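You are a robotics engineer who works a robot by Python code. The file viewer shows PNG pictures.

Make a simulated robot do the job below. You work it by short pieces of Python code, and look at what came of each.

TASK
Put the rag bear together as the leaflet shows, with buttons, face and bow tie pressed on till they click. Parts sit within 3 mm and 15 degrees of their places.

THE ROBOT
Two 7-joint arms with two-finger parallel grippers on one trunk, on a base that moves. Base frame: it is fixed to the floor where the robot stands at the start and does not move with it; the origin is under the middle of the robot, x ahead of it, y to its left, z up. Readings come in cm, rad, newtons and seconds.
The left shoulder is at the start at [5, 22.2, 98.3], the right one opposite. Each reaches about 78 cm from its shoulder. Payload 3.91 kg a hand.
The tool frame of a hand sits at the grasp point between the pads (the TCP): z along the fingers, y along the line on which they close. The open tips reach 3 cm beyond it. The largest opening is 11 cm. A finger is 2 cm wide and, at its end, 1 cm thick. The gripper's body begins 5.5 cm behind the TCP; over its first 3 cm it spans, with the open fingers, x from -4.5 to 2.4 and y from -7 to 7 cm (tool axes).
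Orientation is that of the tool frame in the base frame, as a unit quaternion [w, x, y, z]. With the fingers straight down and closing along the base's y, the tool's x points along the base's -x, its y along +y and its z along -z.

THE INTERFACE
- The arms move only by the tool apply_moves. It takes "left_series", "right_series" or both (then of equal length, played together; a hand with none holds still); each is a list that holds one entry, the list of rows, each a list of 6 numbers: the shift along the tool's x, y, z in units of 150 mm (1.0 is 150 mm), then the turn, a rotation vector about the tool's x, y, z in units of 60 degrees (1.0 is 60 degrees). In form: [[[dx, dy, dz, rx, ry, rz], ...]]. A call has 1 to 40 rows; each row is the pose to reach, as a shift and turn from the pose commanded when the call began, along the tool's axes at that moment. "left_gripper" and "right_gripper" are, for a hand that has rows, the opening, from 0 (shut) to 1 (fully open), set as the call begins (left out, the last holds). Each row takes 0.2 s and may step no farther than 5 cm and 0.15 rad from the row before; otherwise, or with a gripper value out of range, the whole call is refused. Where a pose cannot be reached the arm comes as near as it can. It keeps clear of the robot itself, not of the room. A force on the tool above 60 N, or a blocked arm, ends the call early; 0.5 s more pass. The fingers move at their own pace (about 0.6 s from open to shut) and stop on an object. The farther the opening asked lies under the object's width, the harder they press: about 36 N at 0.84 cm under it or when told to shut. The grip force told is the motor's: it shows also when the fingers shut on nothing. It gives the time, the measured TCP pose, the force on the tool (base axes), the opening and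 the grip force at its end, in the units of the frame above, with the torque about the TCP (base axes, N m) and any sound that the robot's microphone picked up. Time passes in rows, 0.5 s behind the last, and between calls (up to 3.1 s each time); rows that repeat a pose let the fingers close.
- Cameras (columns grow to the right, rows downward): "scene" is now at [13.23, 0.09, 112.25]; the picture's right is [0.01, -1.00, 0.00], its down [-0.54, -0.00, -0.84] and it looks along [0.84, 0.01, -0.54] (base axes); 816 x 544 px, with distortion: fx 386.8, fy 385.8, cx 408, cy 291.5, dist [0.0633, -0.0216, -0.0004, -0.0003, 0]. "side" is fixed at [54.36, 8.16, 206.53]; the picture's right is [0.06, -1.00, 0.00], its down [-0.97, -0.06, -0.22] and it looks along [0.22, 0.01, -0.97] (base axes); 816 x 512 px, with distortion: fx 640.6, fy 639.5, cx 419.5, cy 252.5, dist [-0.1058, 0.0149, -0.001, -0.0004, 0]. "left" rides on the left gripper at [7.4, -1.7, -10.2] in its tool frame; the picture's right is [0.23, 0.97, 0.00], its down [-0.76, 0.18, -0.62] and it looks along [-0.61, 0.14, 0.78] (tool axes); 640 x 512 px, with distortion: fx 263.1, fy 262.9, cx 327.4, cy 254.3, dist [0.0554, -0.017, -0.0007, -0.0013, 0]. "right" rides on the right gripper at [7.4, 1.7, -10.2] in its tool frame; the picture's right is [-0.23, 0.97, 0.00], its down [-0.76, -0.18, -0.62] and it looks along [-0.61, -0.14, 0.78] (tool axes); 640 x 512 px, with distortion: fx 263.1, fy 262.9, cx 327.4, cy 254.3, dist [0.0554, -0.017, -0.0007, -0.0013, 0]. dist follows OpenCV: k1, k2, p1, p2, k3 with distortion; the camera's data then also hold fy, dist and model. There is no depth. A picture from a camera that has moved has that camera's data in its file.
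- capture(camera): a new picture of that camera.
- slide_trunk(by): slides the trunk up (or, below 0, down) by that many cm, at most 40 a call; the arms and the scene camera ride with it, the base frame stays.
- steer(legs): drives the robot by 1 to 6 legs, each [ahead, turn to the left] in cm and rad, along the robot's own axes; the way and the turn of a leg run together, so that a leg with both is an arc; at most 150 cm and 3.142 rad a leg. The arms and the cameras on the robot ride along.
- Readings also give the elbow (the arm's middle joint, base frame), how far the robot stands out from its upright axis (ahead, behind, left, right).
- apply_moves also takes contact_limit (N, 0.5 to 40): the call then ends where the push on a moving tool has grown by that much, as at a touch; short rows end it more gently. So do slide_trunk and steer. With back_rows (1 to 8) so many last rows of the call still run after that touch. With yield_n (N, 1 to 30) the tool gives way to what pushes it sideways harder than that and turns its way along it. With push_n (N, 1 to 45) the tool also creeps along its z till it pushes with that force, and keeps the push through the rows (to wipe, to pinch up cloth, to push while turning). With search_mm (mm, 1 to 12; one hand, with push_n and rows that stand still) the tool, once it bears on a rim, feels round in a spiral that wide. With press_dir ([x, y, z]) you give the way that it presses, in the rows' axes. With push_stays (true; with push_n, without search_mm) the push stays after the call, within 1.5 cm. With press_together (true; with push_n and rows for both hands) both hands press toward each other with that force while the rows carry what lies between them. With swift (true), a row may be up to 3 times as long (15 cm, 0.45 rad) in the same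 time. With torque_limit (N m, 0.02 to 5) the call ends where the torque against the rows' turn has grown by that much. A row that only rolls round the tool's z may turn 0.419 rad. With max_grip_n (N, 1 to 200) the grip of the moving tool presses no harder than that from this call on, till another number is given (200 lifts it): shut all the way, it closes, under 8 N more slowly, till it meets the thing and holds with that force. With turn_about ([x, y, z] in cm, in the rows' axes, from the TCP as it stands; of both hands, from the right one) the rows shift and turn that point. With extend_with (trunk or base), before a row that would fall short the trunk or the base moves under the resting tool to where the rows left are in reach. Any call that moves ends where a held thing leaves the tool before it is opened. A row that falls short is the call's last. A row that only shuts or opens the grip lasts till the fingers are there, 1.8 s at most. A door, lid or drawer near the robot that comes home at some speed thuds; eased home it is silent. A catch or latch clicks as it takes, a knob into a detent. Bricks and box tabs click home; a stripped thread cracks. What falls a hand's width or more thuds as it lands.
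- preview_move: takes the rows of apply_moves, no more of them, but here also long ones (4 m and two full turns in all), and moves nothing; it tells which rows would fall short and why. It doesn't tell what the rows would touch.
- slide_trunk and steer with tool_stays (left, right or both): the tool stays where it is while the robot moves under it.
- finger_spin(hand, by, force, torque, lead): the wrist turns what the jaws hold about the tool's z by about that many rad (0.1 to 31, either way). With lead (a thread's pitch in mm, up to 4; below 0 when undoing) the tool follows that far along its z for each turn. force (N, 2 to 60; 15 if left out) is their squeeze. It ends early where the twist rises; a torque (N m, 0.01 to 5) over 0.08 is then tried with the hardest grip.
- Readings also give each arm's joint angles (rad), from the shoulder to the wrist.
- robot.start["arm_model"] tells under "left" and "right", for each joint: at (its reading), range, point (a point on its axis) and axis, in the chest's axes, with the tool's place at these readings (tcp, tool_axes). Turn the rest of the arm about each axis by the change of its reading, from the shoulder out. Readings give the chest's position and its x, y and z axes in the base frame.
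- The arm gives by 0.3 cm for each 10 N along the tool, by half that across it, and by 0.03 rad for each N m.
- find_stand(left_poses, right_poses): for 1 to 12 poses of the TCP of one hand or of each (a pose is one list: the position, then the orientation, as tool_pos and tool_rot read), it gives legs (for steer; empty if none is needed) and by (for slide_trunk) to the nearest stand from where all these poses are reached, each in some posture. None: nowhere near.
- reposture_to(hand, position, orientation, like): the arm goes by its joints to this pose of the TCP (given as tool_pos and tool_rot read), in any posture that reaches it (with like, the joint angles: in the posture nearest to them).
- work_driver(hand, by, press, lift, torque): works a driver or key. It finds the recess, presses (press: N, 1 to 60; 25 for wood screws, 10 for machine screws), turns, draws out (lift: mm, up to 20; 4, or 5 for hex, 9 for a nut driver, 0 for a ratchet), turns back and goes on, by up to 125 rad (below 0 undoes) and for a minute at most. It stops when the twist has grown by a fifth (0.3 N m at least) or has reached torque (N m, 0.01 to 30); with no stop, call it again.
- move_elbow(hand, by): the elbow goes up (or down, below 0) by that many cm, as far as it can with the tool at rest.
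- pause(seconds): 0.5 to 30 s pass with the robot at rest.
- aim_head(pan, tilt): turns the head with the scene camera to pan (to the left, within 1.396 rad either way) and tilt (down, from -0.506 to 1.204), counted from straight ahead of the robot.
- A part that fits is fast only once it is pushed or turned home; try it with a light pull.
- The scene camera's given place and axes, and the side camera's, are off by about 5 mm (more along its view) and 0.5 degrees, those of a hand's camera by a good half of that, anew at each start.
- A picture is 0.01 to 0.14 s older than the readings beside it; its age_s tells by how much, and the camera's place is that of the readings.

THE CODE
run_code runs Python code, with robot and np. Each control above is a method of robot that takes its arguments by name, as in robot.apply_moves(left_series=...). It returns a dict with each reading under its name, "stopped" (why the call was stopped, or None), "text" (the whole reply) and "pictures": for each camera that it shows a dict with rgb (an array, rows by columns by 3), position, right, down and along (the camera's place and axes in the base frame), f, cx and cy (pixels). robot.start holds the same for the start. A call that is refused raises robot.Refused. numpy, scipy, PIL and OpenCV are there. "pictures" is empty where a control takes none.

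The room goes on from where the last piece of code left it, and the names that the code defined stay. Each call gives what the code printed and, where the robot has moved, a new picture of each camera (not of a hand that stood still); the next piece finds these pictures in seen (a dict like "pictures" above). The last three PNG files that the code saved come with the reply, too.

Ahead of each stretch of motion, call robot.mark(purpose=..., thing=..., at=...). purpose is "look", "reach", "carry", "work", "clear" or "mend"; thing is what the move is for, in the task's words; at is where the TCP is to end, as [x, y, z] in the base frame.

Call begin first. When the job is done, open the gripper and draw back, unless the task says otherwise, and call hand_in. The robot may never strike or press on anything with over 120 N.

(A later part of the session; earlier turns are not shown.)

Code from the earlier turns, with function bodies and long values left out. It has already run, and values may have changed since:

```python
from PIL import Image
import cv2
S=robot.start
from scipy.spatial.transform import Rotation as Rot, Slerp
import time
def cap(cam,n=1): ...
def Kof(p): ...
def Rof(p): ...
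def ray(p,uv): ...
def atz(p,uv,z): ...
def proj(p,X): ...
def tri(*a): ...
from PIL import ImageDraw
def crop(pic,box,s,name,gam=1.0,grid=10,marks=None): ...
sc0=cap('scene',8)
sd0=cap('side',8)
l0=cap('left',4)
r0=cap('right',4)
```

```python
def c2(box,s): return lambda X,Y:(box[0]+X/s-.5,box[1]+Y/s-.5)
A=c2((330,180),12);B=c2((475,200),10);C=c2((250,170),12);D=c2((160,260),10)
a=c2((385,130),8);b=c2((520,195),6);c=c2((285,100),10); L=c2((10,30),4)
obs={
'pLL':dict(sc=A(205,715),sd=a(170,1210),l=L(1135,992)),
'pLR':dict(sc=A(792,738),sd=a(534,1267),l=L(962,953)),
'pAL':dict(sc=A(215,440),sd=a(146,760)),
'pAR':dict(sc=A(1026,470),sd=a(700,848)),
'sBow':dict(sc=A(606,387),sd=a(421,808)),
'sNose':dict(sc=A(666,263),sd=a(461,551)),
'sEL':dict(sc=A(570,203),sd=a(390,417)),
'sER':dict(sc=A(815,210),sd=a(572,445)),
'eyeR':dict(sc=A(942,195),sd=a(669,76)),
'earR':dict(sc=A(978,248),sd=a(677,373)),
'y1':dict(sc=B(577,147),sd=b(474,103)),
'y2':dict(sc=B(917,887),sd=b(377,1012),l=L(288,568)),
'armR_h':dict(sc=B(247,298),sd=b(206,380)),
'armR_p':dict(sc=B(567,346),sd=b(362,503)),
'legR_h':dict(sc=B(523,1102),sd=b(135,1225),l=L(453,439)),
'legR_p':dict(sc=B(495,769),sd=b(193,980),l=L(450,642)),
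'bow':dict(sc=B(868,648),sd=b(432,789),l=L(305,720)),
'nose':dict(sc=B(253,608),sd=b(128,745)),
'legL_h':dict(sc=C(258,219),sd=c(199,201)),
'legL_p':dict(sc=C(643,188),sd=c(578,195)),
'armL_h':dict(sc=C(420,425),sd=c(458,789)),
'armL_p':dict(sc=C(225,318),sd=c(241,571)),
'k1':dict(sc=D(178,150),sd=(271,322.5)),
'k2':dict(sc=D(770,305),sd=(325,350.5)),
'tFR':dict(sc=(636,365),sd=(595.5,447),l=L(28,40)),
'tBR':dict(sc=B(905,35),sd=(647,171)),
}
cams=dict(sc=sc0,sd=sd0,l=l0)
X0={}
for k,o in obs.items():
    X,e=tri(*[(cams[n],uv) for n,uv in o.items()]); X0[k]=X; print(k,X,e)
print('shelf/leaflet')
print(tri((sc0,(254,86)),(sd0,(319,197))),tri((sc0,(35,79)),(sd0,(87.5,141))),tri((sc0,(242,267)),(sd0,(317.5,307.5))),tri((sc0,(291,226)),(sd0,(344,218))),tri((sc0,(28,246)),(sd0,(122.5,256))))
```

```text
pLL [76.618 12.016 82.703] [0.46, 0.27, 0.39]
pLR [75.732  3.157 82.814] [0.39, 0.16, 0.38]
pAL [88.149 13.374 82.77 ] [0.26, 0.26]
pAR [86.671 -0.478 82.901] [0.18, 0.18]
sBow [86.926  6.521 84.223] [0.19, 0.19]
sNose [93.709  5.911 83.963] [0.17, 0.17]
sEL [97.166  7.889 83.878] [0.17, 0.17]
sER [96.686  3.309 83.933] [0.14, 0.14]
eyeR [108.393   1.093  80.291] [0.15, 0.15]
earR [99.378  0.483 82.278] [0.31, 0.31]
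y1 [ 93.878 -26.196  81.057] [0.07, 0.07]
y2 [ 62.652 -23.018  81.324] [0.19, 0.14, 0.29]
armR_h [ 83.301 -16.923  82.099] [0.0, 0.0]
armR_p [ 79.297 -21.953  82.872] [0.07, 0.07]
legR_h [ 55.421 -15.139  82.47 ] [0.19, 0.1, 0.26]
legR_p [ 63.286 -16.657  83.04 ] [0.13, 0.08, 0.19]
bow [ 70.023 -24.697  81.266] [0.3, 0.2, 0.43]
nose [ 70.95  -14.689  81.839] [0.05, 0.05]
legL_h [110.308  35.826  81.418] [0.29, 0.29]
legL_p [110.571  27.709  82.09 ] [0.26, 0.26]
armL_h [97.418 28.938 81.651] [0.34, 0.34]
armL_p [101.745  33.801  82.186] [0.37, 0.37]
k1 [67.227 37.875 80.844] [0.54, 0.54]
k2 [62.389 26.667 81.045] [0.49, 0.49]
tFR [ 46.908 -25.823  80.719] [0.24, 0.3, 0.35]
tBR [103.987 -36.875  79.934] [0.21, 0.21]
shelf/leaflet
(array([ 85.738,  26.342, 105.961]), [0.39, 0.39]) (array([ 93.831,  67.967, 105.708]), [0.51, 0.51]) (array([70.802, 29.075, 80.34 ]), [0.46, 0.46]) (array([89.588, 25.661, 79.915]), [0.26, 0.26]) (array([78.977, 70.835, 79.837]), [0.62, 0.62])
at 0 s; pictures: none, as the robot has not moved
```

```python
print('wheel',atz(r0,(342,30),5),atz(r0,(428,3),5))
for z in (120,125,130,135,140,150): print('shelf',z,atz(sd0,(612,146),z),atz(sd0,(637,0),z),atz(sd0,(0,10),z))
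for uv in [(595.5,447),(647,171),(46,299),(140,52)]: print('table',atz(sd0,uv,80))
print('leg foot',atz(r0,(325,137),0),atz(sc0,(120,517),0),atz(l0,(226,60),0),atz(l0,(455,178),0))
print('wall floor',atz(sc0,(590,430),0),atz(sc0,(815,465),0), atz(sd0,(640,266),0),atz(sd0,(815,315),0), 'leftwall',atz(sd0,(180,340),0),atz(sd0,(130,480),0))
print('bin',atz(sd0,(190,505),0),atz(l0,(535,20),0))
def Rdown(yaw,tilt=0,tdir=0):
    # yaw: heading of the tool's -x (deg); tilt: fingers lean toward heading tdir
    R=Rot.from_euler('z',yaw,degrees=True)*Rot.from_quat([0,1,0,0])
    ax=np.array([np.sin(np.radians(tdir)),-np.cos(np.radians(tdir)),0])
    return Rot.from_rotvec(ax*np.radians(tilt))*R
def q(R):
    x=R.as_quat(); return [float(x[3]),float(x[0]),float(x[1]),float(x[2])]
def pose(p,R): return [float(v) for v in p]+q(R)
for nm,kw in [('legL',dict(left_poses=[pose((110.5,31,83),Rdown(90))])),
              ('legL tilt',dict(left_poses=[pose((110.5,31,83),Rdown(90,40,0))])),
              ('eyeR',dict(right_poses=[pose((108.4,1.1,83),Rdown(0))])),
              ('eyeR tilt',dict(right_poses=[pose((108.4,1.1,83),Rdown(0,30,0))])),
              ('face',dict(right_poses=[pose((97,7.9,87),Rdown(0))])),
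              ('post',dict(right_poses=[pose((76,3,87),Rdown(0))]))]:
    try:
        r=robot.find_stand(**kw); print(nm,r['text'])
    except Exception as e: print(nm,'ERR',e)
crop(r0,(280,0,640,260),3,'a.png',0.7,grid=20)
crop(sc0,(0,300,660,544),2,'b.png',0.7,grid=40)
```

```text
wheel [ 21.106 -10.768   5.   ] [21.215 17.676  5.   ]
shelf 120 [ 91.765 -17.645 120.   ] [116.903 -22.192 120.   ] [110.155  79.938 120.   ]
shelf 125 [ 89.604 -16.154 125.   ] [113.289 -20.438 125.   ] [106.931  75.79  125.   ]
shelf 130 [ 87.442 -14.663 130.   ] [109.675 -18.684 130.   ] [103.707  71.643 130.   ]
shelf 135 [ 85.281 -13.172 135.   ] [106.061 -16.93  135.   ] [100.483  67.495 135.   ]
shelf 140 [ 83.12 -11.68 140.  ] [102.447 -15.176 140.   ] [ 97.259  63.348 140.   ]
shelf 150 [ 78.797  -8.698 150.   ] [ 95.219 -11.669 150.   ] [ 90.811  55.053 150.   ]
table [ 46.837 -26.331  80.   ]
table [103.915 -37.066  80.   ]
table [68.448 86.41  80.   ]
table [125.569  75.758  80.   ]
leg foot [ 53.969 -24.698   0.   ] [72.585 80.184  0.   ] [ 52.241 -24.269   0.   ] [73.395 81.381 -0.   ]
wall floor [101.907 -61.31    0.   ] [  90.73  -124.917    0.   ] [101.391 -62.57    0.   ] [  88.057 -123.6      0.   ] leftwall [67.25  87.184  0.   ] [21.801 97.863  0.   ]
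bin [16.022 77.531  0.   ] [17.563 78.292  0.   ]
legL legs: None
by: None
legL tilt legs: [[0.0, 0.644], [37.5, 0.0], [0.0, -1.691]]
by: 0.0
eyeR legs: None
by: None
eyeR tilt legs: [[0.0, 0.244], [30.92, 0.0], [0.0, 0.803]]
by: 0.0
face legs: [[0.0, 0.244], [30.92, 0.0], [0.0, 0.803]]
by: 0.0
post legs: [[0.0, 0.244], [30.92, 0.0], [0.0, -0.244]]
by: 0.0
at 0 s; pictures: scene, side, a.png, b.png
```

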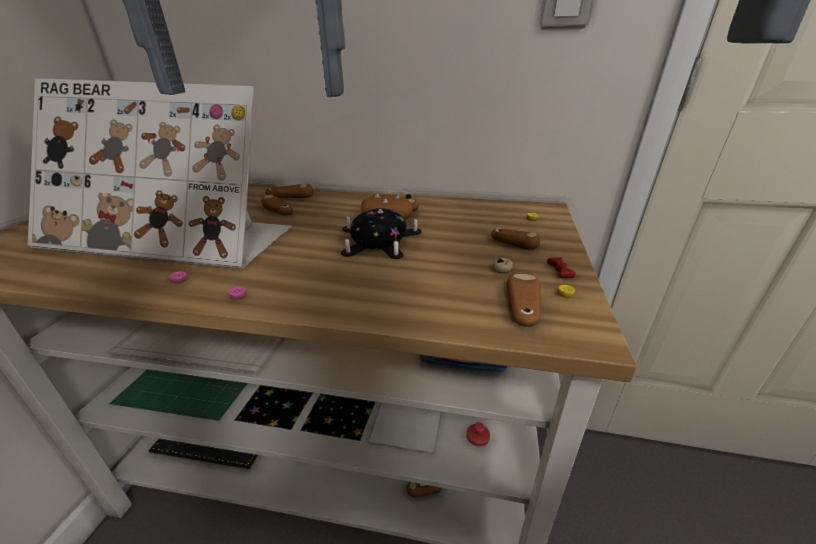

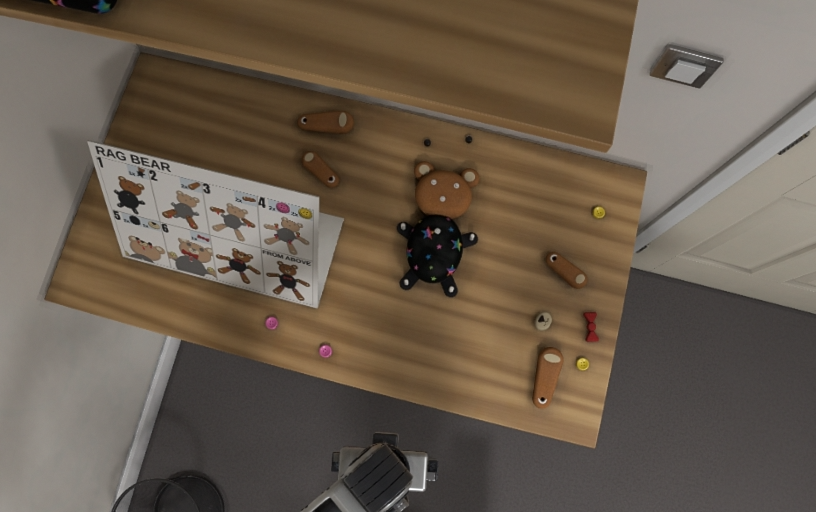

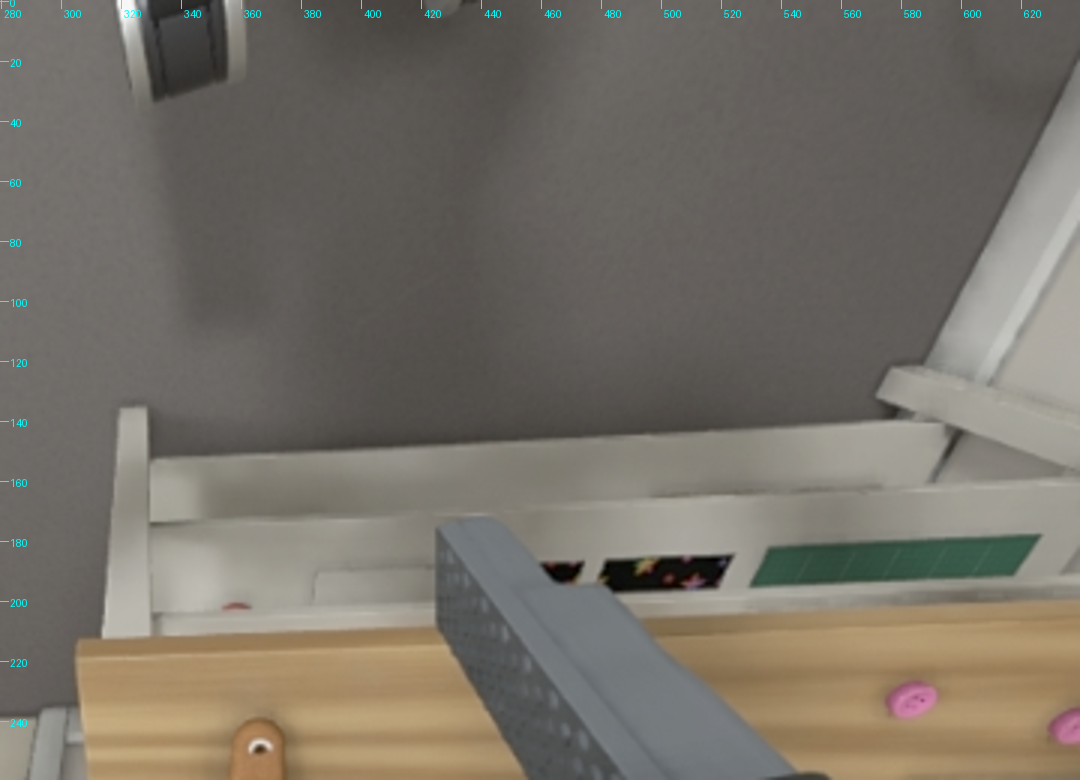

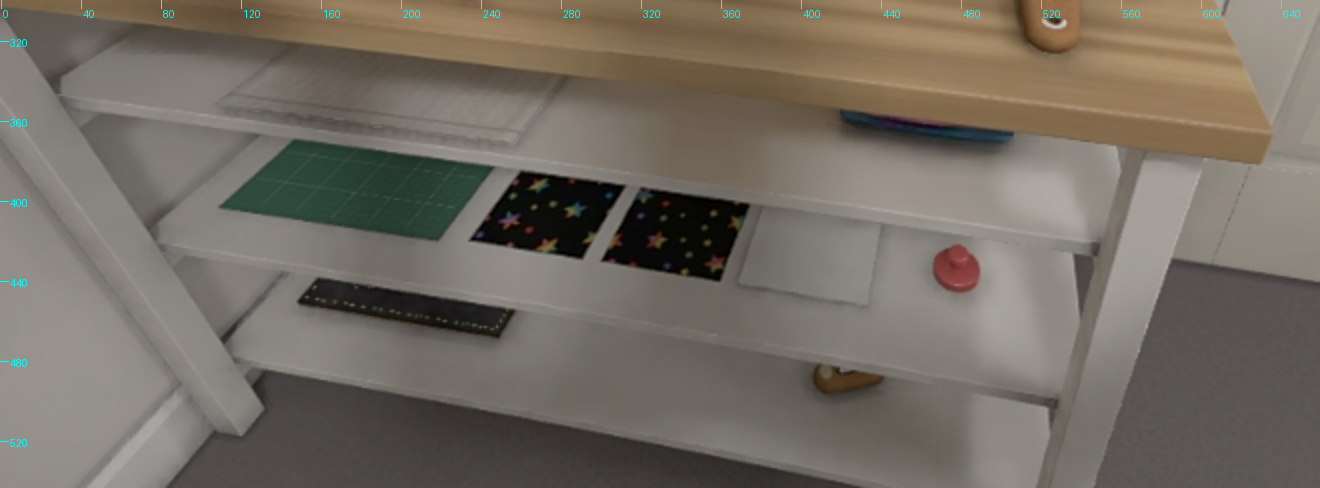

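```python
TO=np.array([46.85,-26.2]); TH=np.radians(-10.75)
TU=np.array([np.cos(TH),np.sin(TH)]);TV=np.array([-np.sin(TH),np.cos(TH)])
def uv(X): d=np.array(X[:2])-TO; return np.array([d@TU,d@TV]+list(X[2:3]))
def xy(u,v,z=None):
    p=TO+u*TU+v*TV
    return p if z is None else np.array([p[0],p[1],z])
for k,X in X0.items(): print(k,uv(X).round(1),end='; ')
print()
def plane(p,a,b):
    o,d1=ray(p,a);_,d2=ray(p,b);n=np.cross(d1,d2);n/=np.linalg.norm(n);return n,n@o
R_=c2((280,0),3);S_=c2((0,300),2)
for nm,(s1,s2),(r1,r2) in [('low',(S_(240,365),S_(850,482)),(R_(160,460),R_(930,422))),('mid',(S_(165,247),S_(1050,403)),(R_(160,521),R_(1020,481)))]:
    n1,c1=plane(sc0,s1,s2);n2,c2_=plane(r0,r1,r2)
    X=np.linalg.solve(np.array([n1,n2,[TV[0],TV[1],0]]),[c1,c2_,TV@xy(0,45)]);print(nm,uv(X))
print('legfoot',uv(atz(r0,R_(135,408),0)),uv(atz(sc0,S_(240,436),0)))
def stand_of(r):
    x,y,h=0.23,-0.05,0.002
    for a,t in r['legs']:
        x+=a*np.cos(h);y+=a*np.sin(h);h+=t
    return uv([x,y]).round(1),round(np.degrees(h-TH))
t0=time.time()
for hand in ('right','left'):
  for u_,v_ in [(45,20),(48,20),(51,20),(54,20),(45,45),(48,45),(51,45),(54,45),(45,69),(48,69),(51,69),(40,45),(36,45),(30,45)]:
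    r=robot.find_stand(**{hand+'_poses':[pose(xy(u_,v_,83),Rdown(-10))]})
    print(hand,u_,v_,None if r['legs'] is None else (stand_of(r),r['by']))
print(time.time()-t0)
```

```text
pLL [22.1 43.1 82.7]; pLR [22.9 34.2 82.8]; pAL [33.2 46.6 82.8]; pAR [34.3 32.7 82.9]; sBow [33.3 39.6 84.2]; sNose [40.  40.3 84. ]; sEL [43.1 42.9 83.9]; sER [43.5 38.3 83.9]; eyeR [55.4 38.3 80.3]; earR [46.6 36.  82.3]; y1 [46.2  8.8 81.1]; y2 [14.9  6.1 81.3]; armR_h [34.1 15.9 82.1]; armR_p [31.1 10.2 82.9]; legR_h [ 6.4 12.5 82.5]; legR_p [14.4 12.4 83. ]; bow [22.5  5.8 81.3]; nose [21.5 15.8 81.8]; legL_h [50.8 72.8 81.4]; legL_p [52.5 64.8 82.1]; armL_h [39.4 63.6 81.7]; armL_p [42.7 69.2 82.2]; k1 [ 8.1 66.8 80.8]; k2 [ 5.4 54.8 81. ]; tFR [-0.   0.4 80.7]; tBR [58.1  0.2 79.9]; 
low [12.145 45.     5.485]
mid [ 9.991 45.    33.923]
legfoot [6.086 2.612 0.   ] [  5.3   109.342   0.   ]
right 45 20 ((array([-22.6,  30. ]), 71), 0.0)
right 48 20 ((array([-22.6,  30. ]), 71), 0.0)
right 51 20 ((array([-22.6,  30. ]), 71), 0.0)
right 54 20 ((array([ 19.6, -30.6]), 101), 0.0)
right 45 45 ((array([-24.1,  37.4]), 71), 0.0)
right 48 45 ((array([-24.1,  37.4]), 71), 0.0)
right 51 45 ((array([-24.1,  37.4]), 71), 0.0)
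right 54 45 None
right 45 69 ((array([-26.9,  52.1]), 71), 0.0)
right 48 69 ((array([-25.5,  44.8]), 101), 0.0)
right 51 69 None
right 40 45 ((array([-22.6,  30. ]), 71), 0.0)
right 36 45 ((array([-24.1,  37.4]), 41), 0.0)
right 30 45 ((array([-25.5,  44.8]), 26), 0.0)
left 45 20 ((array([ 12.2, -32. ]), 11), 0.0)
left 48 20 ((array([ 12.2, -32. ]), 11), 0.0)
left 51 20 ((array([ 19.6, -30.6]), 11), 0.0)
left 54 20 ((array([ 19.6, -30.6]), 11), 0.0)
left 45 45 ((array([-22.6,  30. ]), -49), 0.0)
left 48 45 ((array([-22.6,  30. ]), -49), 0.0)
left 51 45 ((array([-22.6,  30. ]), -49), 0.0)
left 54 45 None
left 45 69 ((array([-25.5,  44.8]), -49), 0.0)
left 48 69 ((array([-25.5,  44.8]), -49), 0.0)
left 51 69 None
left 40 45 ((array([-22.6,  30. ]), -49), 0.0)
left 36 45 ((array([-22.6,  30. ]), -19), 0.0)
left 30 45 ((array([-22.6,  30. ]), -4), 0.0)
13.912708282470703
at 0 s; pictures: scene, side
```

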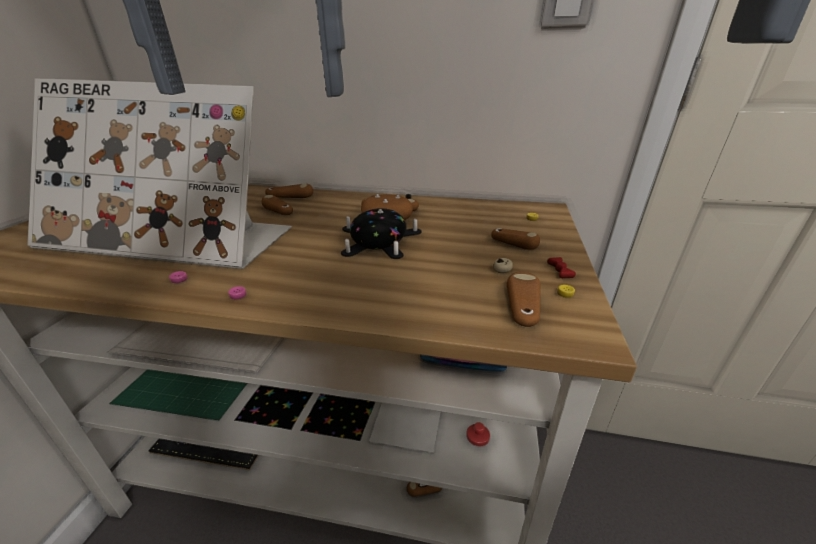

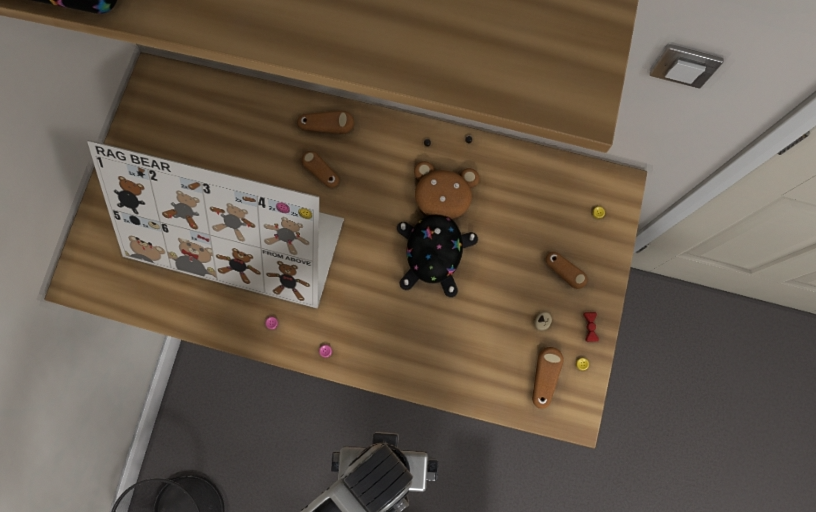

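```python
AM=S['arm_model']
def fk(hand,qq):
    m=AM[hand];R=np.eye(3);t=np.zeros(3);pts=[];axs=[]
    for i in range(7):
        p=np.array(m['point'][i]);ax=np.array(m['axis'][i]);ax=ax/np.linalg.norm(ax)
        pts.append(R@p+t);axs.append(R@ax)
        Ri=Rot.from_rotvec(ax*(qq[i]-m['at'][i])).as_matrix()
        t=t+R@(p-Ri@p);R=R@Ri
    return R@np.array(m['tcp'])+t,R@np.array(m['tool_axes']).T,np.array(pts),np.array(axs)
print(fk('right',np.zeros(7)))
# leaflet plane
Lp=[tri((sc0,(254,86)),(sd0,(319,197)))[0],tri((sc0,(35,79)),(sd0,(87.5,141)))[0],tri((sc0,(242,267)),(sd0,(317.5,307.5)))[0],tri((sc0,(28,246)),(sd0,(122.5,256)))[0]]
ex=Lp[0]-Lp[1]+Lp[2]-Lp[3];ex/=np.linalg.norm(ex);ey=Lp[2]-Lp[0]+Lp[3]-Lp[1];ey-=ex*(ex@ey);ey/=np.linalg.norm(ey)
def rect(p,o,ex,ey,w,h,s):
    gx,gy=np.meshgrid(np.arange(int(w*s))/s,np.arange(int(h*s))/s)
    Pp=o+gx[...,None]*ex+gy[...,None]*ey
    m=proj(p,Pp.reshape(-1,3)).reshape(gx.shape+(2,)).astype(np.float32)
    return cv2.remap(p['rgb'],m[...,0],m[...,1],cv2.INTER_CUBIC)
o=Lp[2]-ex*12-ey*14.5
im=np.hstack([rect(p,o,ex,ey,12.5,15,55) for p in (sc0,sd0)])
Image.fromarray((255*(im/255.)**.7).astype(np.uint8)).save('a.png')
im=rect(sc0,Lp[1],ex,ey,43,31,35);Image.fromarray((255*(im/255.)**.7).astype(np.uint8)).save('b.png')
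r=robot.preview_move(right_series=[[[0,0,1.0,0,0,0],[-1,0,2.0,0,0,1]]]);print(r['text'],r.keys())
```

```text
(array([  5.009, -22.223, -77.558]), array([[-1.,  0.,  0.],
       [ 0.,  1.,  0.],
       [-0.,  0., -1.]]), array([[  5.   , -15.78 ,   0.   ],
       [  5.   , -22.22 ,   0.   ],
       [  5.001, -22.223,  -8.927],
       [  7.001, -22.222, -29.76 ],
       [  4.994, -22.226, -38.976],
       [  5.005, -22.225, -58.558],
       [  5.005, -22.229, -64.058]]), array([[ 0., -1.,  0.],
       [-1.,  0., -0.],
       [ 0.,  0., -1.],
       [-0., -1.,  0.],
       [ 0., -0., -1.],
       [-0., -1., -0.],
       [ 0.,  0., -1.]]))
every row is in reach dict_keys(['stopped', 'text', 'every row is in reach', 'pictures'])
at 0 s; pictures: scene, side, a.png, b.png
```

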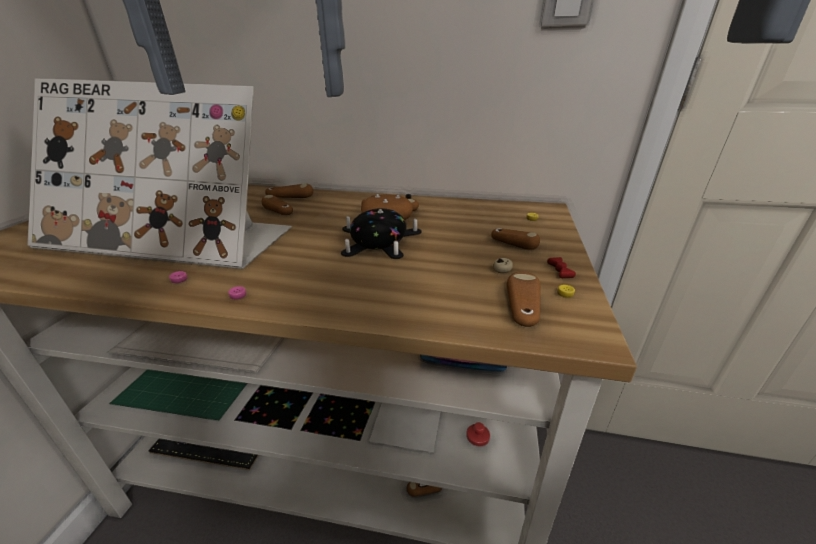

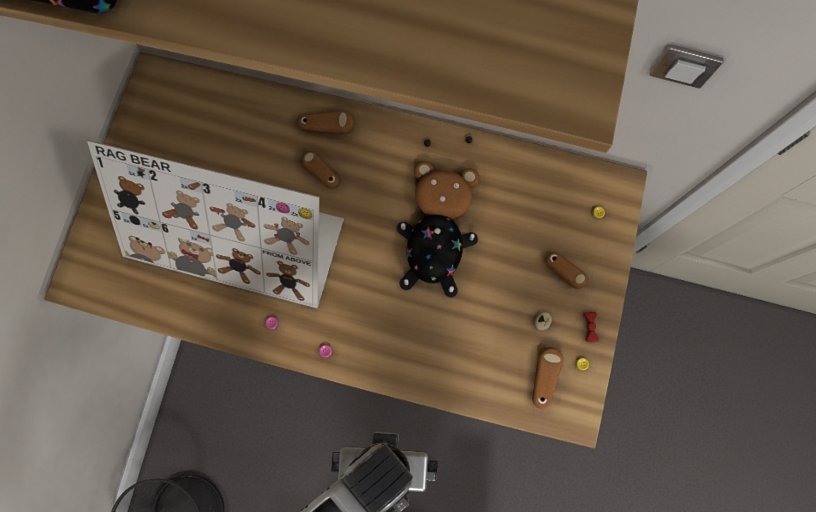

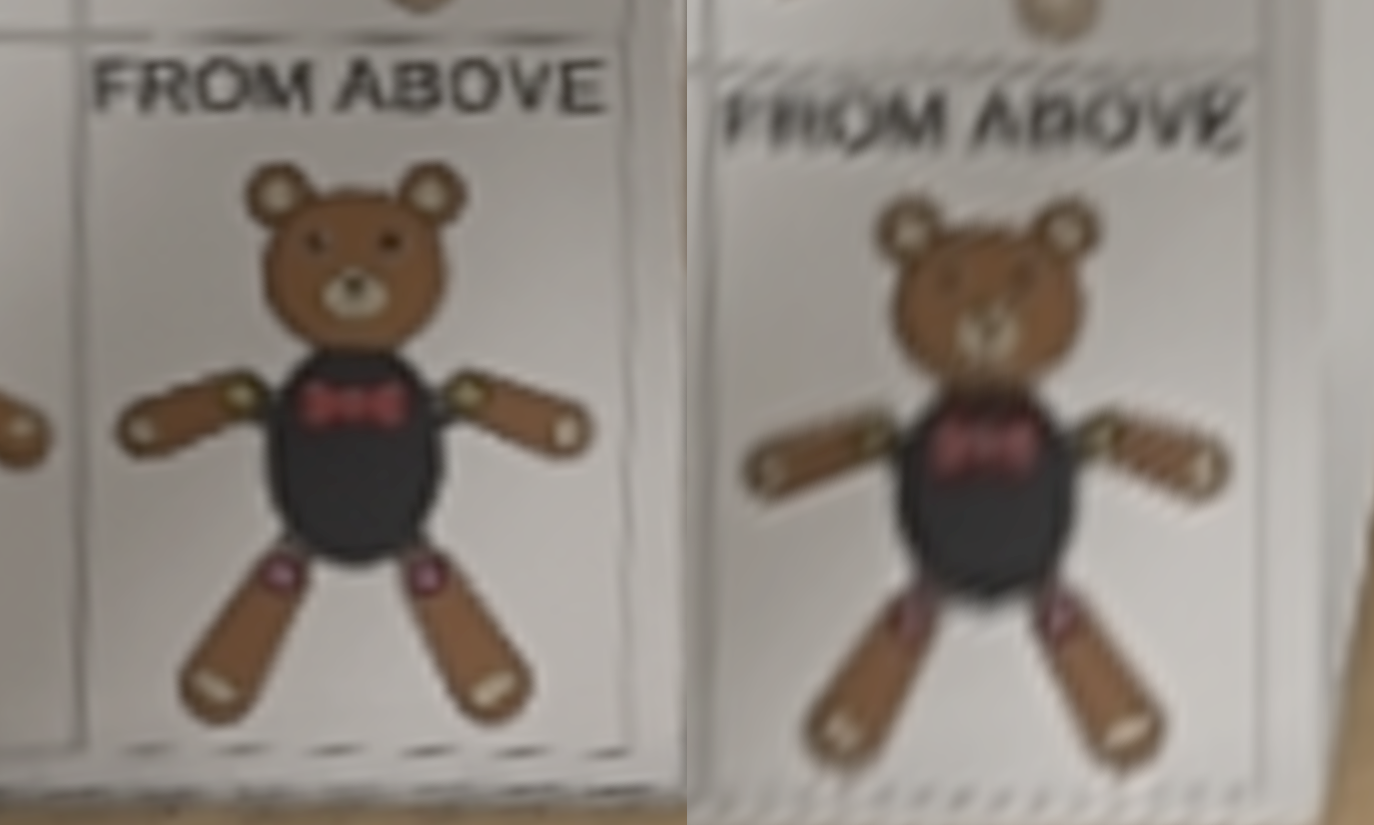

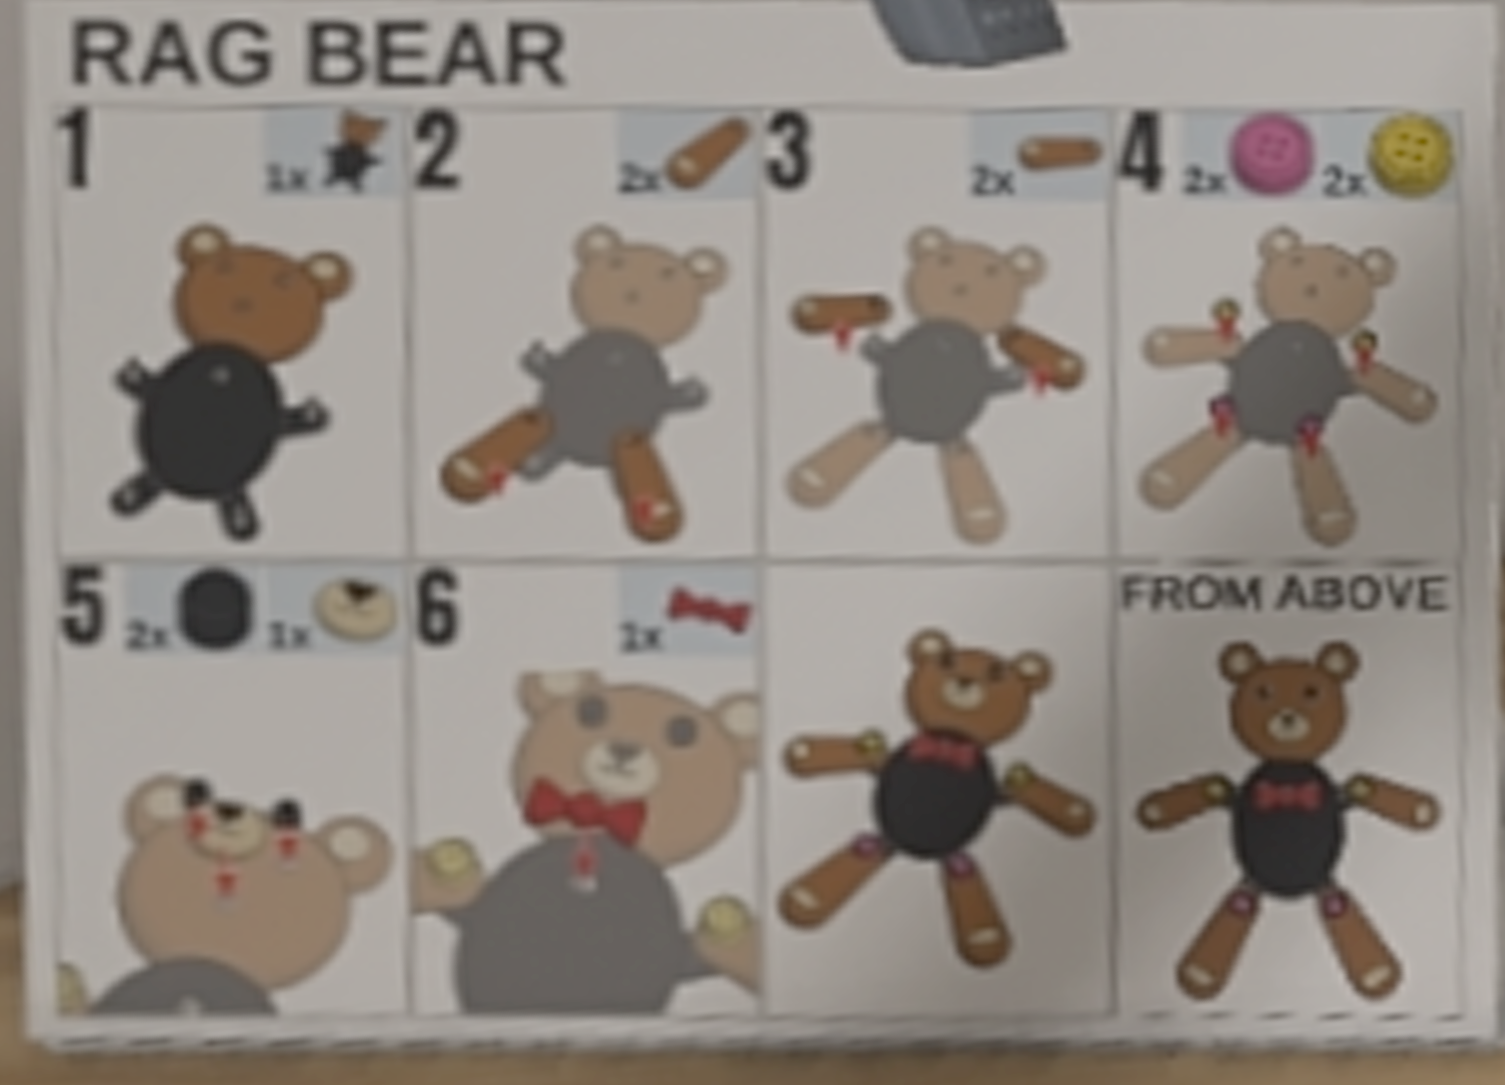

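```python
from scipy.optimize import least_squares
RNG=np.array(AM['right']['range'])
THd=np.degrees(TH)
def RT(psi,tilt=0,tdir=0): return Rdown(psi+THd,tilt,tdir+THd)   # table-frame angles
def to_chest(p,R,st):
    c=xy(st[0],st[1],st[3]);Rb=Rot.from_euler('z',st[2]+THd,degrees=True)
    return Rb.inv().apply(np.array(p)-c),Rb.inv()*R,c,Rb
def ik_step(qq,p,R,qref=None,w=0.0,it=30):
    qq=np.array(qq,float)
    for i in range(it):
        t,Rm,pts,ax=fk('right',qq)
        e=np.r_[(p-t)/30,(R*Rot.from_matrix(Rm).inv()).as_rotvec()]
        if np.linalg.norm(e)<2e-4: break
        J=np.vstack([np.cross(ax,t-pts).T/30,ax.T])
        W=np.ones(7)
        for k in range(3):
            dq=W*(J.T@np.linalg.solve((J*W)@J.T+1e-3*np.eye(6),e))
            bad=((qq+dq<RNG[:,0])|(qq+dq>RNG[:,1]))&(W>0.01)
            if not bad.any(): break
            W[bad]=1e-4
        qq=np.clip(qq+dq*min(1,0.3/np.abs(dq).max()),RNG[:,0],RNG[:,1])
    return qq,np.linalg.norm(e[:3])*30,np.linalg.norm(e[3:])
def simseq(seq,q0,verbose=True):
    # seq: list of (name, stand, (u,v,z), psi, tilt, tdir); psi continuous
    qq=np.array(q0);prev=None
    for nm,st,P3,psi,tilt,td in seq:
        cur=np.r_[st,P3,psi,tilt*np.cos(np.radians(td)),tilt*np.sin(np.radians(td))]
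        if prev is None: prev=cur
        worst=0;clr=99
        for s in np.linspace(0,1,16):
            c_=prev+(cur-prev)*s
            p,R,c,Rb=to_chest(xy(*c_[4:7]),RT(c_[7],np.hypot(c_[8],c_[9]),np.degrees(np.arctan2(c_[9],c_[8]))),c_[:4])
            qq,e1,e2=ik_step(qq,p,R);worst=max(worst,e1+30*e2)
            t,Rm,pts,ax=fk('right',qq);W=[uv(Rb.apply(x)+c) for x in (pts[1],pts[3],pts[5])]
            for a_,b_ in ((0,1),(1,2)):
                for f in np.linspace(0,1,12):
                    x=W[a_]+(W[b_]-W[a_])*f
                    zz=np.clip(((x[0]-13.3)*15.2+(x[2]-80)*26)/(15.2**2+26**2),0,1)
                    clr=min(clr,np.linalg.norm(x-[13.3+15.2*zz,np.clip(x[1],58.8,101),80+26*zz]))
        prev=cur
        if verbose: print(f'{nm:10s} err {worst:4.1f} leaf {clr:4.1f} q',qq.round(2),'elb',W[1].round(0))
    return qq
def start_entry(st):
    c=xy(st[0],st[1],st[3]);Rb=Rot.from_euler('z',st[2]+THd,degrees=True)
    return ('start',st,tuple(uv(Rb.apply([29.04,-17.94,16.83])+c)),st[2],0,0)
q0=S['right_joint angles']
for hd,zs in ((65,108),(60,105)):
  A1=(-22.6,53,hd,zs);A2=(-22.6,53,35,zs)
  print('---',hd,zs)
  simseq([start_entry(A1),
   ('via',A1,(38,48,95),-40,0,0),
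   ('legL',A1,(51.5,69.5,83.3),-78,8,12),
   ('via',A1,(42,50,92),-110,0,0),
   ('LR',A1,(20.5,32.5,84),-145,0,0),
   ('legR',A1,(9.5,12.5,83.3),-180,0,0),
   ('LL',A1,(19.5,44.3,84),-25,0,0),
   ('via',A1,(38,48,92),-80,0,0),
   ('armL',A1,(40.8,66,83.3),-120.5,0,0),
   ('AL',A1,(32,49,84),-65,0,0),
   ('armR',A2,(32.8,13.4,83.3),-118,0,0),
   ('AR',A2,(33.5,30,84),-105,0,0),
   ('k2',A2,(5.4,54.8,83.3),-105,0,0),
   ('LR',A2,(22.9,34.2,86),-105,0,0),
   ('k1',A2,(8.1,66.8,83.3),-105,0,0),
   ('LL',A2,(22.1,43.1,86),-105,0,0),
   ('y1',A2,(46.2,8.8,83.3),-180,20,0),
   ('eye',A2,(55.4,38.3,83.3),-175,25,0),
   ('EL',A2,(43.1,42.9,87),-175,25,0),
  ],q0)
```

```text
--- 65 108
start      err  0.0 leaf 24.7 q [ 2.73  0.68 -1.82  1.62 -0.63  2.01 -2.1 ] elb [ 19.  50. 130.]
via        err  9.1 leaf 11.5 q [ 1.64  2.02 -1.41  1.83 -1.54  1.8  -1.49] elb [ 20.  26. 107.]
legL       err  0.0 leaf  8.0 q [ 1.47  1.2  -1.65  0.96 -1.59  1.3  -0.87] elb [ 29.  48. 107.]
via        err  0.0 leaf  8.0 q [ 1.62  1.9  -1.51  1.66 -1.58  1.68 -0.33] elb [ 22.  29. 108.]
LR         err  0.0 leaf 15.7 q [ 0.29  2.56 -1.85  2.34 -0.64  0.22 -0.65] elb [ 13.  34. 131.]
legR       err  2.9 leaf 26.8 q [ 0.57  2.57 -2.57  1.92  0.14  0.44 -1.35] elb [  9.  28. 128.]
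LL         err  2.9 leaf 15.6 q [-0.14  2.56 -1.28  2.51 -0.45  0.05 -2.45] elb [ 18.  44. 132.]
via        err  1.2 leaf 12.6 q [ 0.02  2.47 -1.01  1.85 -0.52  0.78 -1.33] elb [ 18.  40. 130.]
armL       err  0.0 leaf  7.3 q [-0.77  2.5  -0.41  1.52 -0.19  0.68 -0.5 ] elb [ 24.  56. 124.]
AL         err  0.0 leaf  6.1 q [-0.11  2.4  -1.01  2.09 -0.7   0.43 -1.37] elb [ 20.  42. 129.]
armR       err  0.0 leaf 10.7 q [-0.18  2.13 -0.92  1.48 -0.55  0.76 -1.28] elb [ 12.  18. 122.]
AR         err  0.0 leaf 29.4 q [-0.47  2.35 -0.49  1.76 -0.63  0.63 -1.02] elb [ 16.  26. 125.]
k2         err  1.1 leaf 15.6 q [-1.06  2.57  0.77  2.51 -1.7   0.94  1.1 ] elb [ 22.  39. 119.]
LR         err  1.9 leaf 15.7 q [ 0.01  2.22 -0.59  2.24 -1.28  0.78 -0.36] elb [  9.  19. 125.]
k1         err  6.7 leaf 12.3 q [-1.15  2.57  0.98  2.22 -1.5   1.01  0.83] elb [ 22.  39. 118.]
LL         err  6.7 leaf 11.0 q [-0.77  1.66  0.62  2.26 -1.62  1.41  0.06] elb [ 14.  16. 110.]
y1         err  0.0 leaf 16.5 q [-0.38  1.41  0.4   0.92 -1.67  1.15 -0.11] elb [ 11.  14. 104.]
eye        err  0.0 leaf 26.6 q [ 0.89  0.9  -0.5   0.97 -2.37  1.32  0.33] elb [20. 28. 97.]
EL         err  0.0 leaf 17.3 q [ 0.58  1.1  -0.4   1.72 -2.28  1.57  0.8 ] elb [17. 22. 97.]
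--- 60 105
start      err  0.0 leaf 24.5 q [ 2.73  0.68 -1.82  1.62 -0.63  2.01 -2.1 ] elb [ 19.  47. 127.]
via        err  6.5 leaf 12.2 q [ 1.85  1.84 -1.48  1.78 -1.57  1.94 -1.45] elb [ 22.  27. 104.]
legL       err  0.0 leaf  7.8 q [ 1.57  1.04 -1.71  0.87 -1.57  1.36 -0.9 ] elb [ 29.  48. 105.]
via        err  0.0 leaf  7.8 q [ 1.82  1.74 -1.58  1.61 -1.6   1.81 -0.3 ] elb [ 23.  29. 104.]
LR         err  2.9 leaf 15.7 q [-0.46  2.57 -1.6   2.36  1.22  0.53 -2.34] elb [ 20.  46. 126.]
legR       err  2.5 leaf 14.1 q [-0.86  1.82 -2.06  1.98  1.5   1.31 -2.29] elb [ 26.  35. 109.]
LL         err  3.2 leaf 15.5 q [ 0.68  2.42 -1.29  2.51 -1.43  0.86 -1.52] elb [ 11.  25. 122.]
via        err  1.6 leaf 12.6 q [ 0.41  2.2  -0.78  1.81 -1.05  1.2  -0.93] elb [ 18.  29. 121.]
armL       err  0.0 leaf  6.9 q [-0.74  2.15  0.18  1.47 -1.01  1.04  0.02] elb [ 27.  45. 116.]
AL         err  0.0 leaf  6.9 q [ 0.33  2.19 -0.91  2.08 -1.21  0.89 -0.96] elb [ 19.  30. 120.]
armR       err  0.0 leaf 10.8 q [ 0.35  2.03 -1.03  1.5  -1.01  1.03 -1.02] elb [  8.  13. 116.]
AR         err  0.0 leaf 29.4 q [ 0.09  1.9  -0.46  1.78 -1.3   1.17 -0.64] elb [ 11.  15. 114.]
k2         err  1.7 leaf 15.1 q [-0.92  2.57  0.79  2.51 -1.51  0.93  1.  ] elb [ 20.  38. 119.]
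LR         err  2.5 leaf 15.2 q [ 0.06  2.32 -0.58  2.25 -1.13  0.8  -0.46] elb [  8.  19. 124.]
k1         err  5.3 leaf 12.3 q [-1.15  2.57  1.08  2.2  -1.43  1.1   0.82] elb [ 22.  39. 115.]
LL         err  5.3 leaf 11.0 q [-0.85  1.64  0.83  2.27 -1.55  1.53  0.05] elb [ 14.  15. 106.]
y1         err  0.0 leaf 16.5 q [-0.65  1.45  0.68  0.94 -1.63  1.19 -0.09] elb [ 11.  13. 102.]
eye        err  0.0 leaf 25.8 q [-1.15  2.23  0.49  1.   -1.15  0.76  0.46] elb [ 22.  29. 111.]
EL         err  0.0 leaf 17.3 q [-0.61  2.2   0.17  1.72 -1.55  0.79  1.08] elb [ 18.  25. 118.]
at 0 s; pictures: none, as the robot has not moved
```

```python
crop(sd0,(290,420,460,512),7,'a.png',0.7)
crop(sd0,(600,20,760,290),4,'b.png',0.7)
crop(sc0,(520,0,720,240),5,'c.png',0.7)
print(proj(sd0,[[45.54,12.05+y,112.21+z] for z in (5.5,8.5) for y in (-7,-6,-5,5,6,7)]))
```

```text
[[438.532 465.498]
 [431.069 465.035]
 [423.606 464.565]
 [349.146 459.531]
 [341.73  458.995]
 [334.323 458.453]
 [439.209 467.901]
 [431.481 467.422]
 [423.753 466.935]
 [346.657 461.708]
 [338.981 461.15 ]
 [331.314 460.587]]
at 0 s; pictures: a.png, b.png, c.png
```

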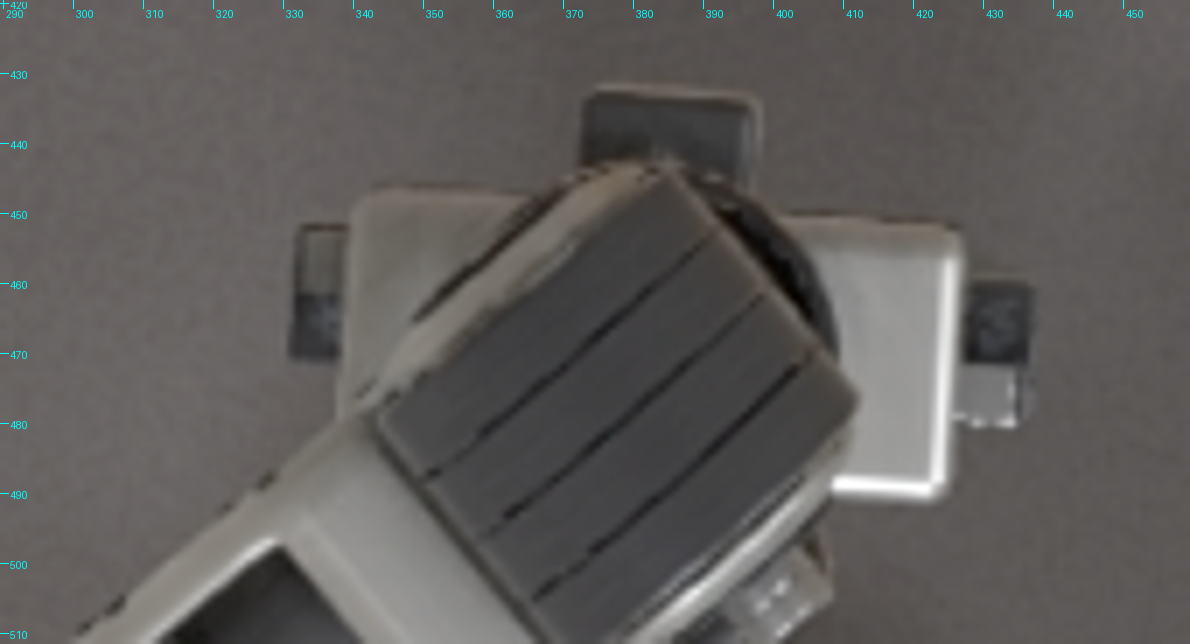

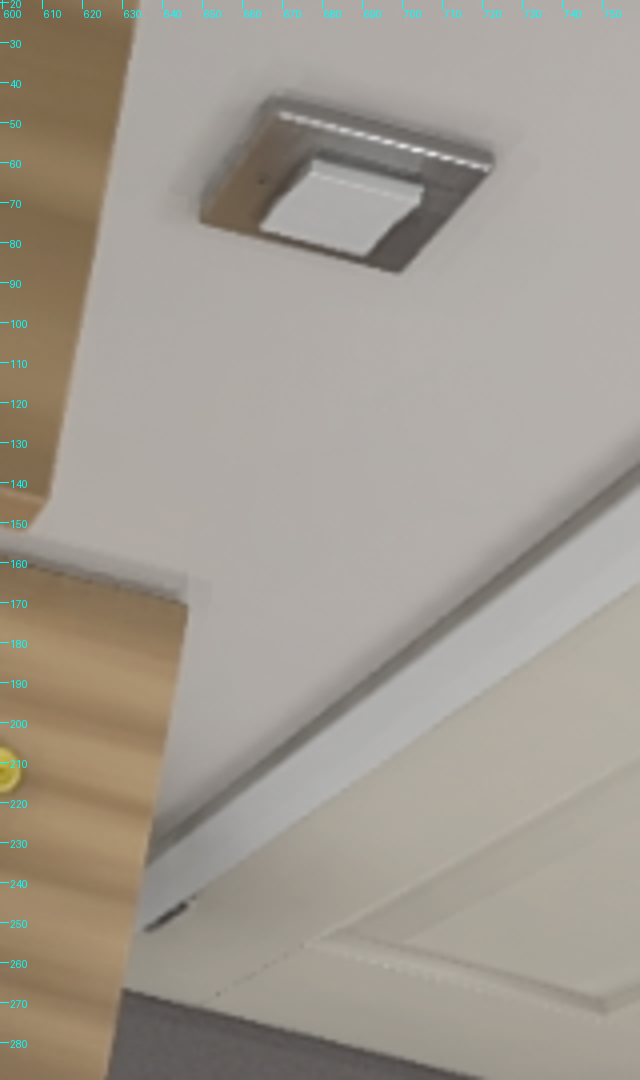

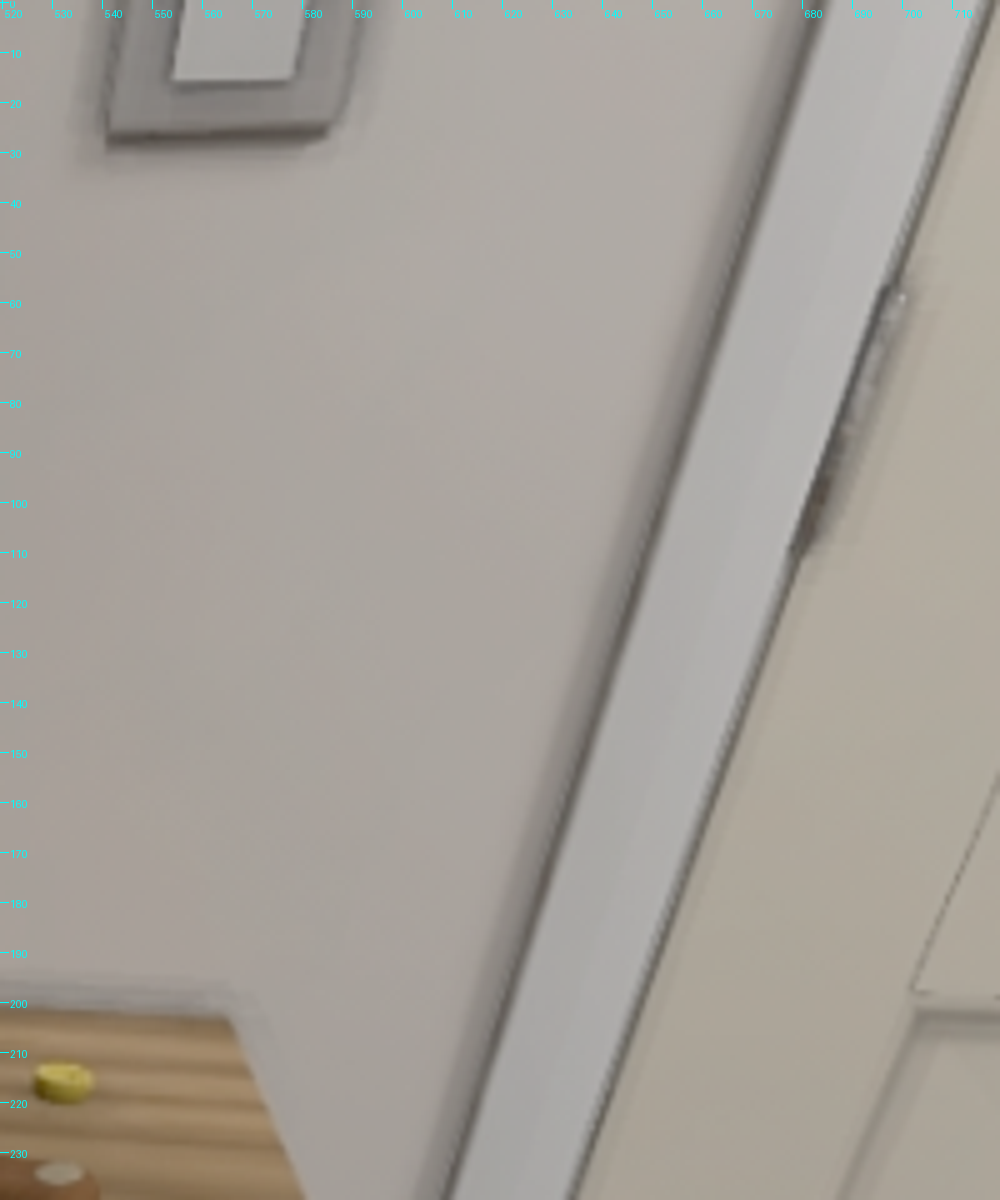

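```python
print(uv(tri((sd0,(649.5,74.5)),(sc0,(541,25.5)))[0]),uv(tri((sd0,(699.5,87)),(sc0,(585.5,24)))[0]))
def Rq(w): return Rot.from_quat([w[1],w[2],w[3],w[0]])
def row(p0,R0,p,R): return [float(x) for x in np.r_[R0.inv().apply(np.array(p)-p0)/15,(R0.inv()*R).as_rotvec()/np.radians(60)]]
def virt_preview(seq,n=6):
    p0=np.array(S['right_tool_pos']);R0=Rq(S['right_tool_rot']);rows=[];prev=None;names=[]
    for nm,st,P3,psi,tilt,td in seq:
        cur=np.r_[st,P3,psi,tilt*np.cos(np.radians(td)),tilt*np.sin(np.radians(td))]
        if prev is not None:
          for s in np.linspace(0,1,n+1)[1:]:
            c_=prev+(cur-prev)*s
            p,R,c,Rb=to_chest(xy(*c_[4:7]),RT(c_[7],np.hypot(c_[8],c_[9]),np.degrees(np.arctan2(c_[9],c_[8]))),c_[:4])
            rows.append(row(p0,R0,p+np.array(S['chest position']),R));names.append(nm)
        prev=cur
    r=robot.preview_move(right_series=[rows]);print(len(rows),r['text'])
for hd,vc in ((54,54),(60,53)):
  A1=(-22.6,vc,hd,107);A2=(-22.6,vc,22,107)
  seq=[start_entry(A1),
   ('via',A1,(26,48,108),-10,0,0),
   ('via',A1,(44,54,96),-60,10,102),
   ('legL',A1,(50.3,69,83.3),-78,15,102),
   ('via',A1,(42,50,92),-110,15,70),
   ('via',A2,(45,16,92),-142,15,38),
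   ('LR',A2,(20.5,32.5,84),-145,15,35),
   ('legR',A2,(9.5,12.5,83.3),-180,0,0),
   ('LL',A2,(19.5,44.3,84),-25,0,0),
   ('via',A2,(36,48,92),-80,15,60),
   ('armL',A2,(40.8,66,83.3),-120.5,30,59.5),
   ('AL',A2,(32,49,84),-65,30,115)]
  simseq(seq,q0);virt_preview(seq,3)
```

```text
[ 58.99   12.052 114.553] [ 58.983   3.821 114.651]
start      err  0.0 leaf 27.6 q [ 2.73  0.68 -1.82  1.62 -0.63  2.01 -2.1 ] elb [ 18.  43. 129.]
via        err  8.4 leaf 19.2 q [ 2.97  1.44 -2.38  1.99 -1.17  2.01 -1.45] elb [ 23.  30. 112.]
via        err  8.4 leaf 17.9 q [ 2.67  1.44 -2.55  1.4  -1.33  1.6  -1.24] elb [ 24.  31. 111.]
legL       err  0.0 leaf  7.9 q [ 1.74  0.84 -2.38  0.67 -0.69  1.17 -1.25] elb [ 28.  49. 109.]
via        err  0.0 leaf  7.9 q [ 2.66  1.84 -2.3   1.68 -1.69  1.68 -0.36] elb [ 21.  26. 101.]
via        err  0.0 leaf 18.4 q [ 2.1   1.1  -2.47  0.8  -0.92  1.25 -0.76] elb [ 13.  16. 113.]
LR         err  0.0 leaf 30.3 q [ 2.48  1.85 -2.55  2.32 -1.88  1.41  0.35] elb [ -2.   7. 100.]
legR       err  0.0 leaf 30.3 q [ 2.17  2.44 -1.92  2.2  -1.91  1.88  0.17] elb [-18.  10.  94.]
LL         err  0.0 leaf 15.8 q [ 2.12  1.   -2.37  2.18 -1.51  1.15 -1.28] elb [ 14.  19. 115.]
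via        err  0.0 leaf 14.9 q [ 2.09  0.87 -2.22  1.58 -1.21  1.09 -0.81] elb [ 15.  22. 116.]
armL       err  0.0 leaf  7.8 q [ 1.74  0.4  -2.18  1.14 -1.14  0.63 -0.06] elb [ 20.  36. 111.]
AL         err  0.0 leaf  7.8 q [ 1.68  0.95 -1.96  1.45 -0.94  1.12 -1.35] elb [ 16.  21. 108.]
33 right hand would fall short: row 2, 3, 4, 5, 20, 21, 22 (row 2: joint 1, 6 at its end (1 is at the shoulder); short by 5.7 cm and 0.209 rad; another posture of the arm reaches the last pose; with extend_with the robot looks for a place from which the rows are in reach)
start      err  0.0 leaf 25.7 q [ 2.73  0.68 -1.82  1.62 -0.63  2.01 -2.1 ] elb [ 19.  47. 129.]
via        err 12.8 leaf 16.9 q [ 2.97  1.47 -2.37  2.03 -1.17  2.01 -1.31] elb [ 26.  33. 111.]
via        err 12.8 leaf 15.4 q [ 1.58  1.64 -1.32  1.45 -1.46  1.72 -1.21] elb [ 25.  31. 107.]
legL       err  0.0 leaf 10.3 q [ 1.38  1.11 -1.45  0.81 -1.37  1.35 -1.07] elb [ 29.  46. 104.]
via        err  0.0 leaf 10.3 q [ 1.46  1.91 -1.39  1.72 -1.43  1.4  -0.37] elb [ 20.  25. 108.]
via        err  0.0 leaf 18.4 q [ 1.52  1.18 -1.33  0.84 -1.56  1.49 -0.64] elb [ 12.  14. 107.]
LR         err  0.0 leaf 30.3 q [ 1.27  1.68 -1.48  2.33 -1.81  1.16  0.47] elb [  0.   6. 108.]
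legR       err  0.0 leaf 30.3 q [ 1.21  2.29 -1.61  2.23 -1.57  1.18  0.33] elb [-16.   6. 113.]
LL         err  0.0 leaf 15.8 q [ 1.27  1.1  -1.38  2.16 -1.72  1.59 -1.27] elb [ 14.  16. 103.]
via        err  0.0 leaf 14.9 q [ 1.41  0.91 -1.22  1.57 -1.67  1.52 -0.73] elb [ 17.  21. 104.]
armL       err  0.0 leaf  8.8 q [ 1.26  0.43 -1.24  1.11 -1.9   1.1  -0.03] elb [19. 34. 99.]
AL         err  0.0 leaf  8.8 q [ 1.12  0.92 -1.11  1.45 -1.37  1.42 -1.18] elb [15. 20. 99.]
33 right hand would fall short: row 2, 3, 4, 5, 6, 7, 20, 21, 22 (row 2: joint 1, 6 at its end (1 is at the shoulder); short by 9.5 cm and 0.367 rad; another posture of the arm reaches the last pose; with extend_with the robot looks for a place from which the rows are in reach)
at 0 s; pictures: scene, side
```

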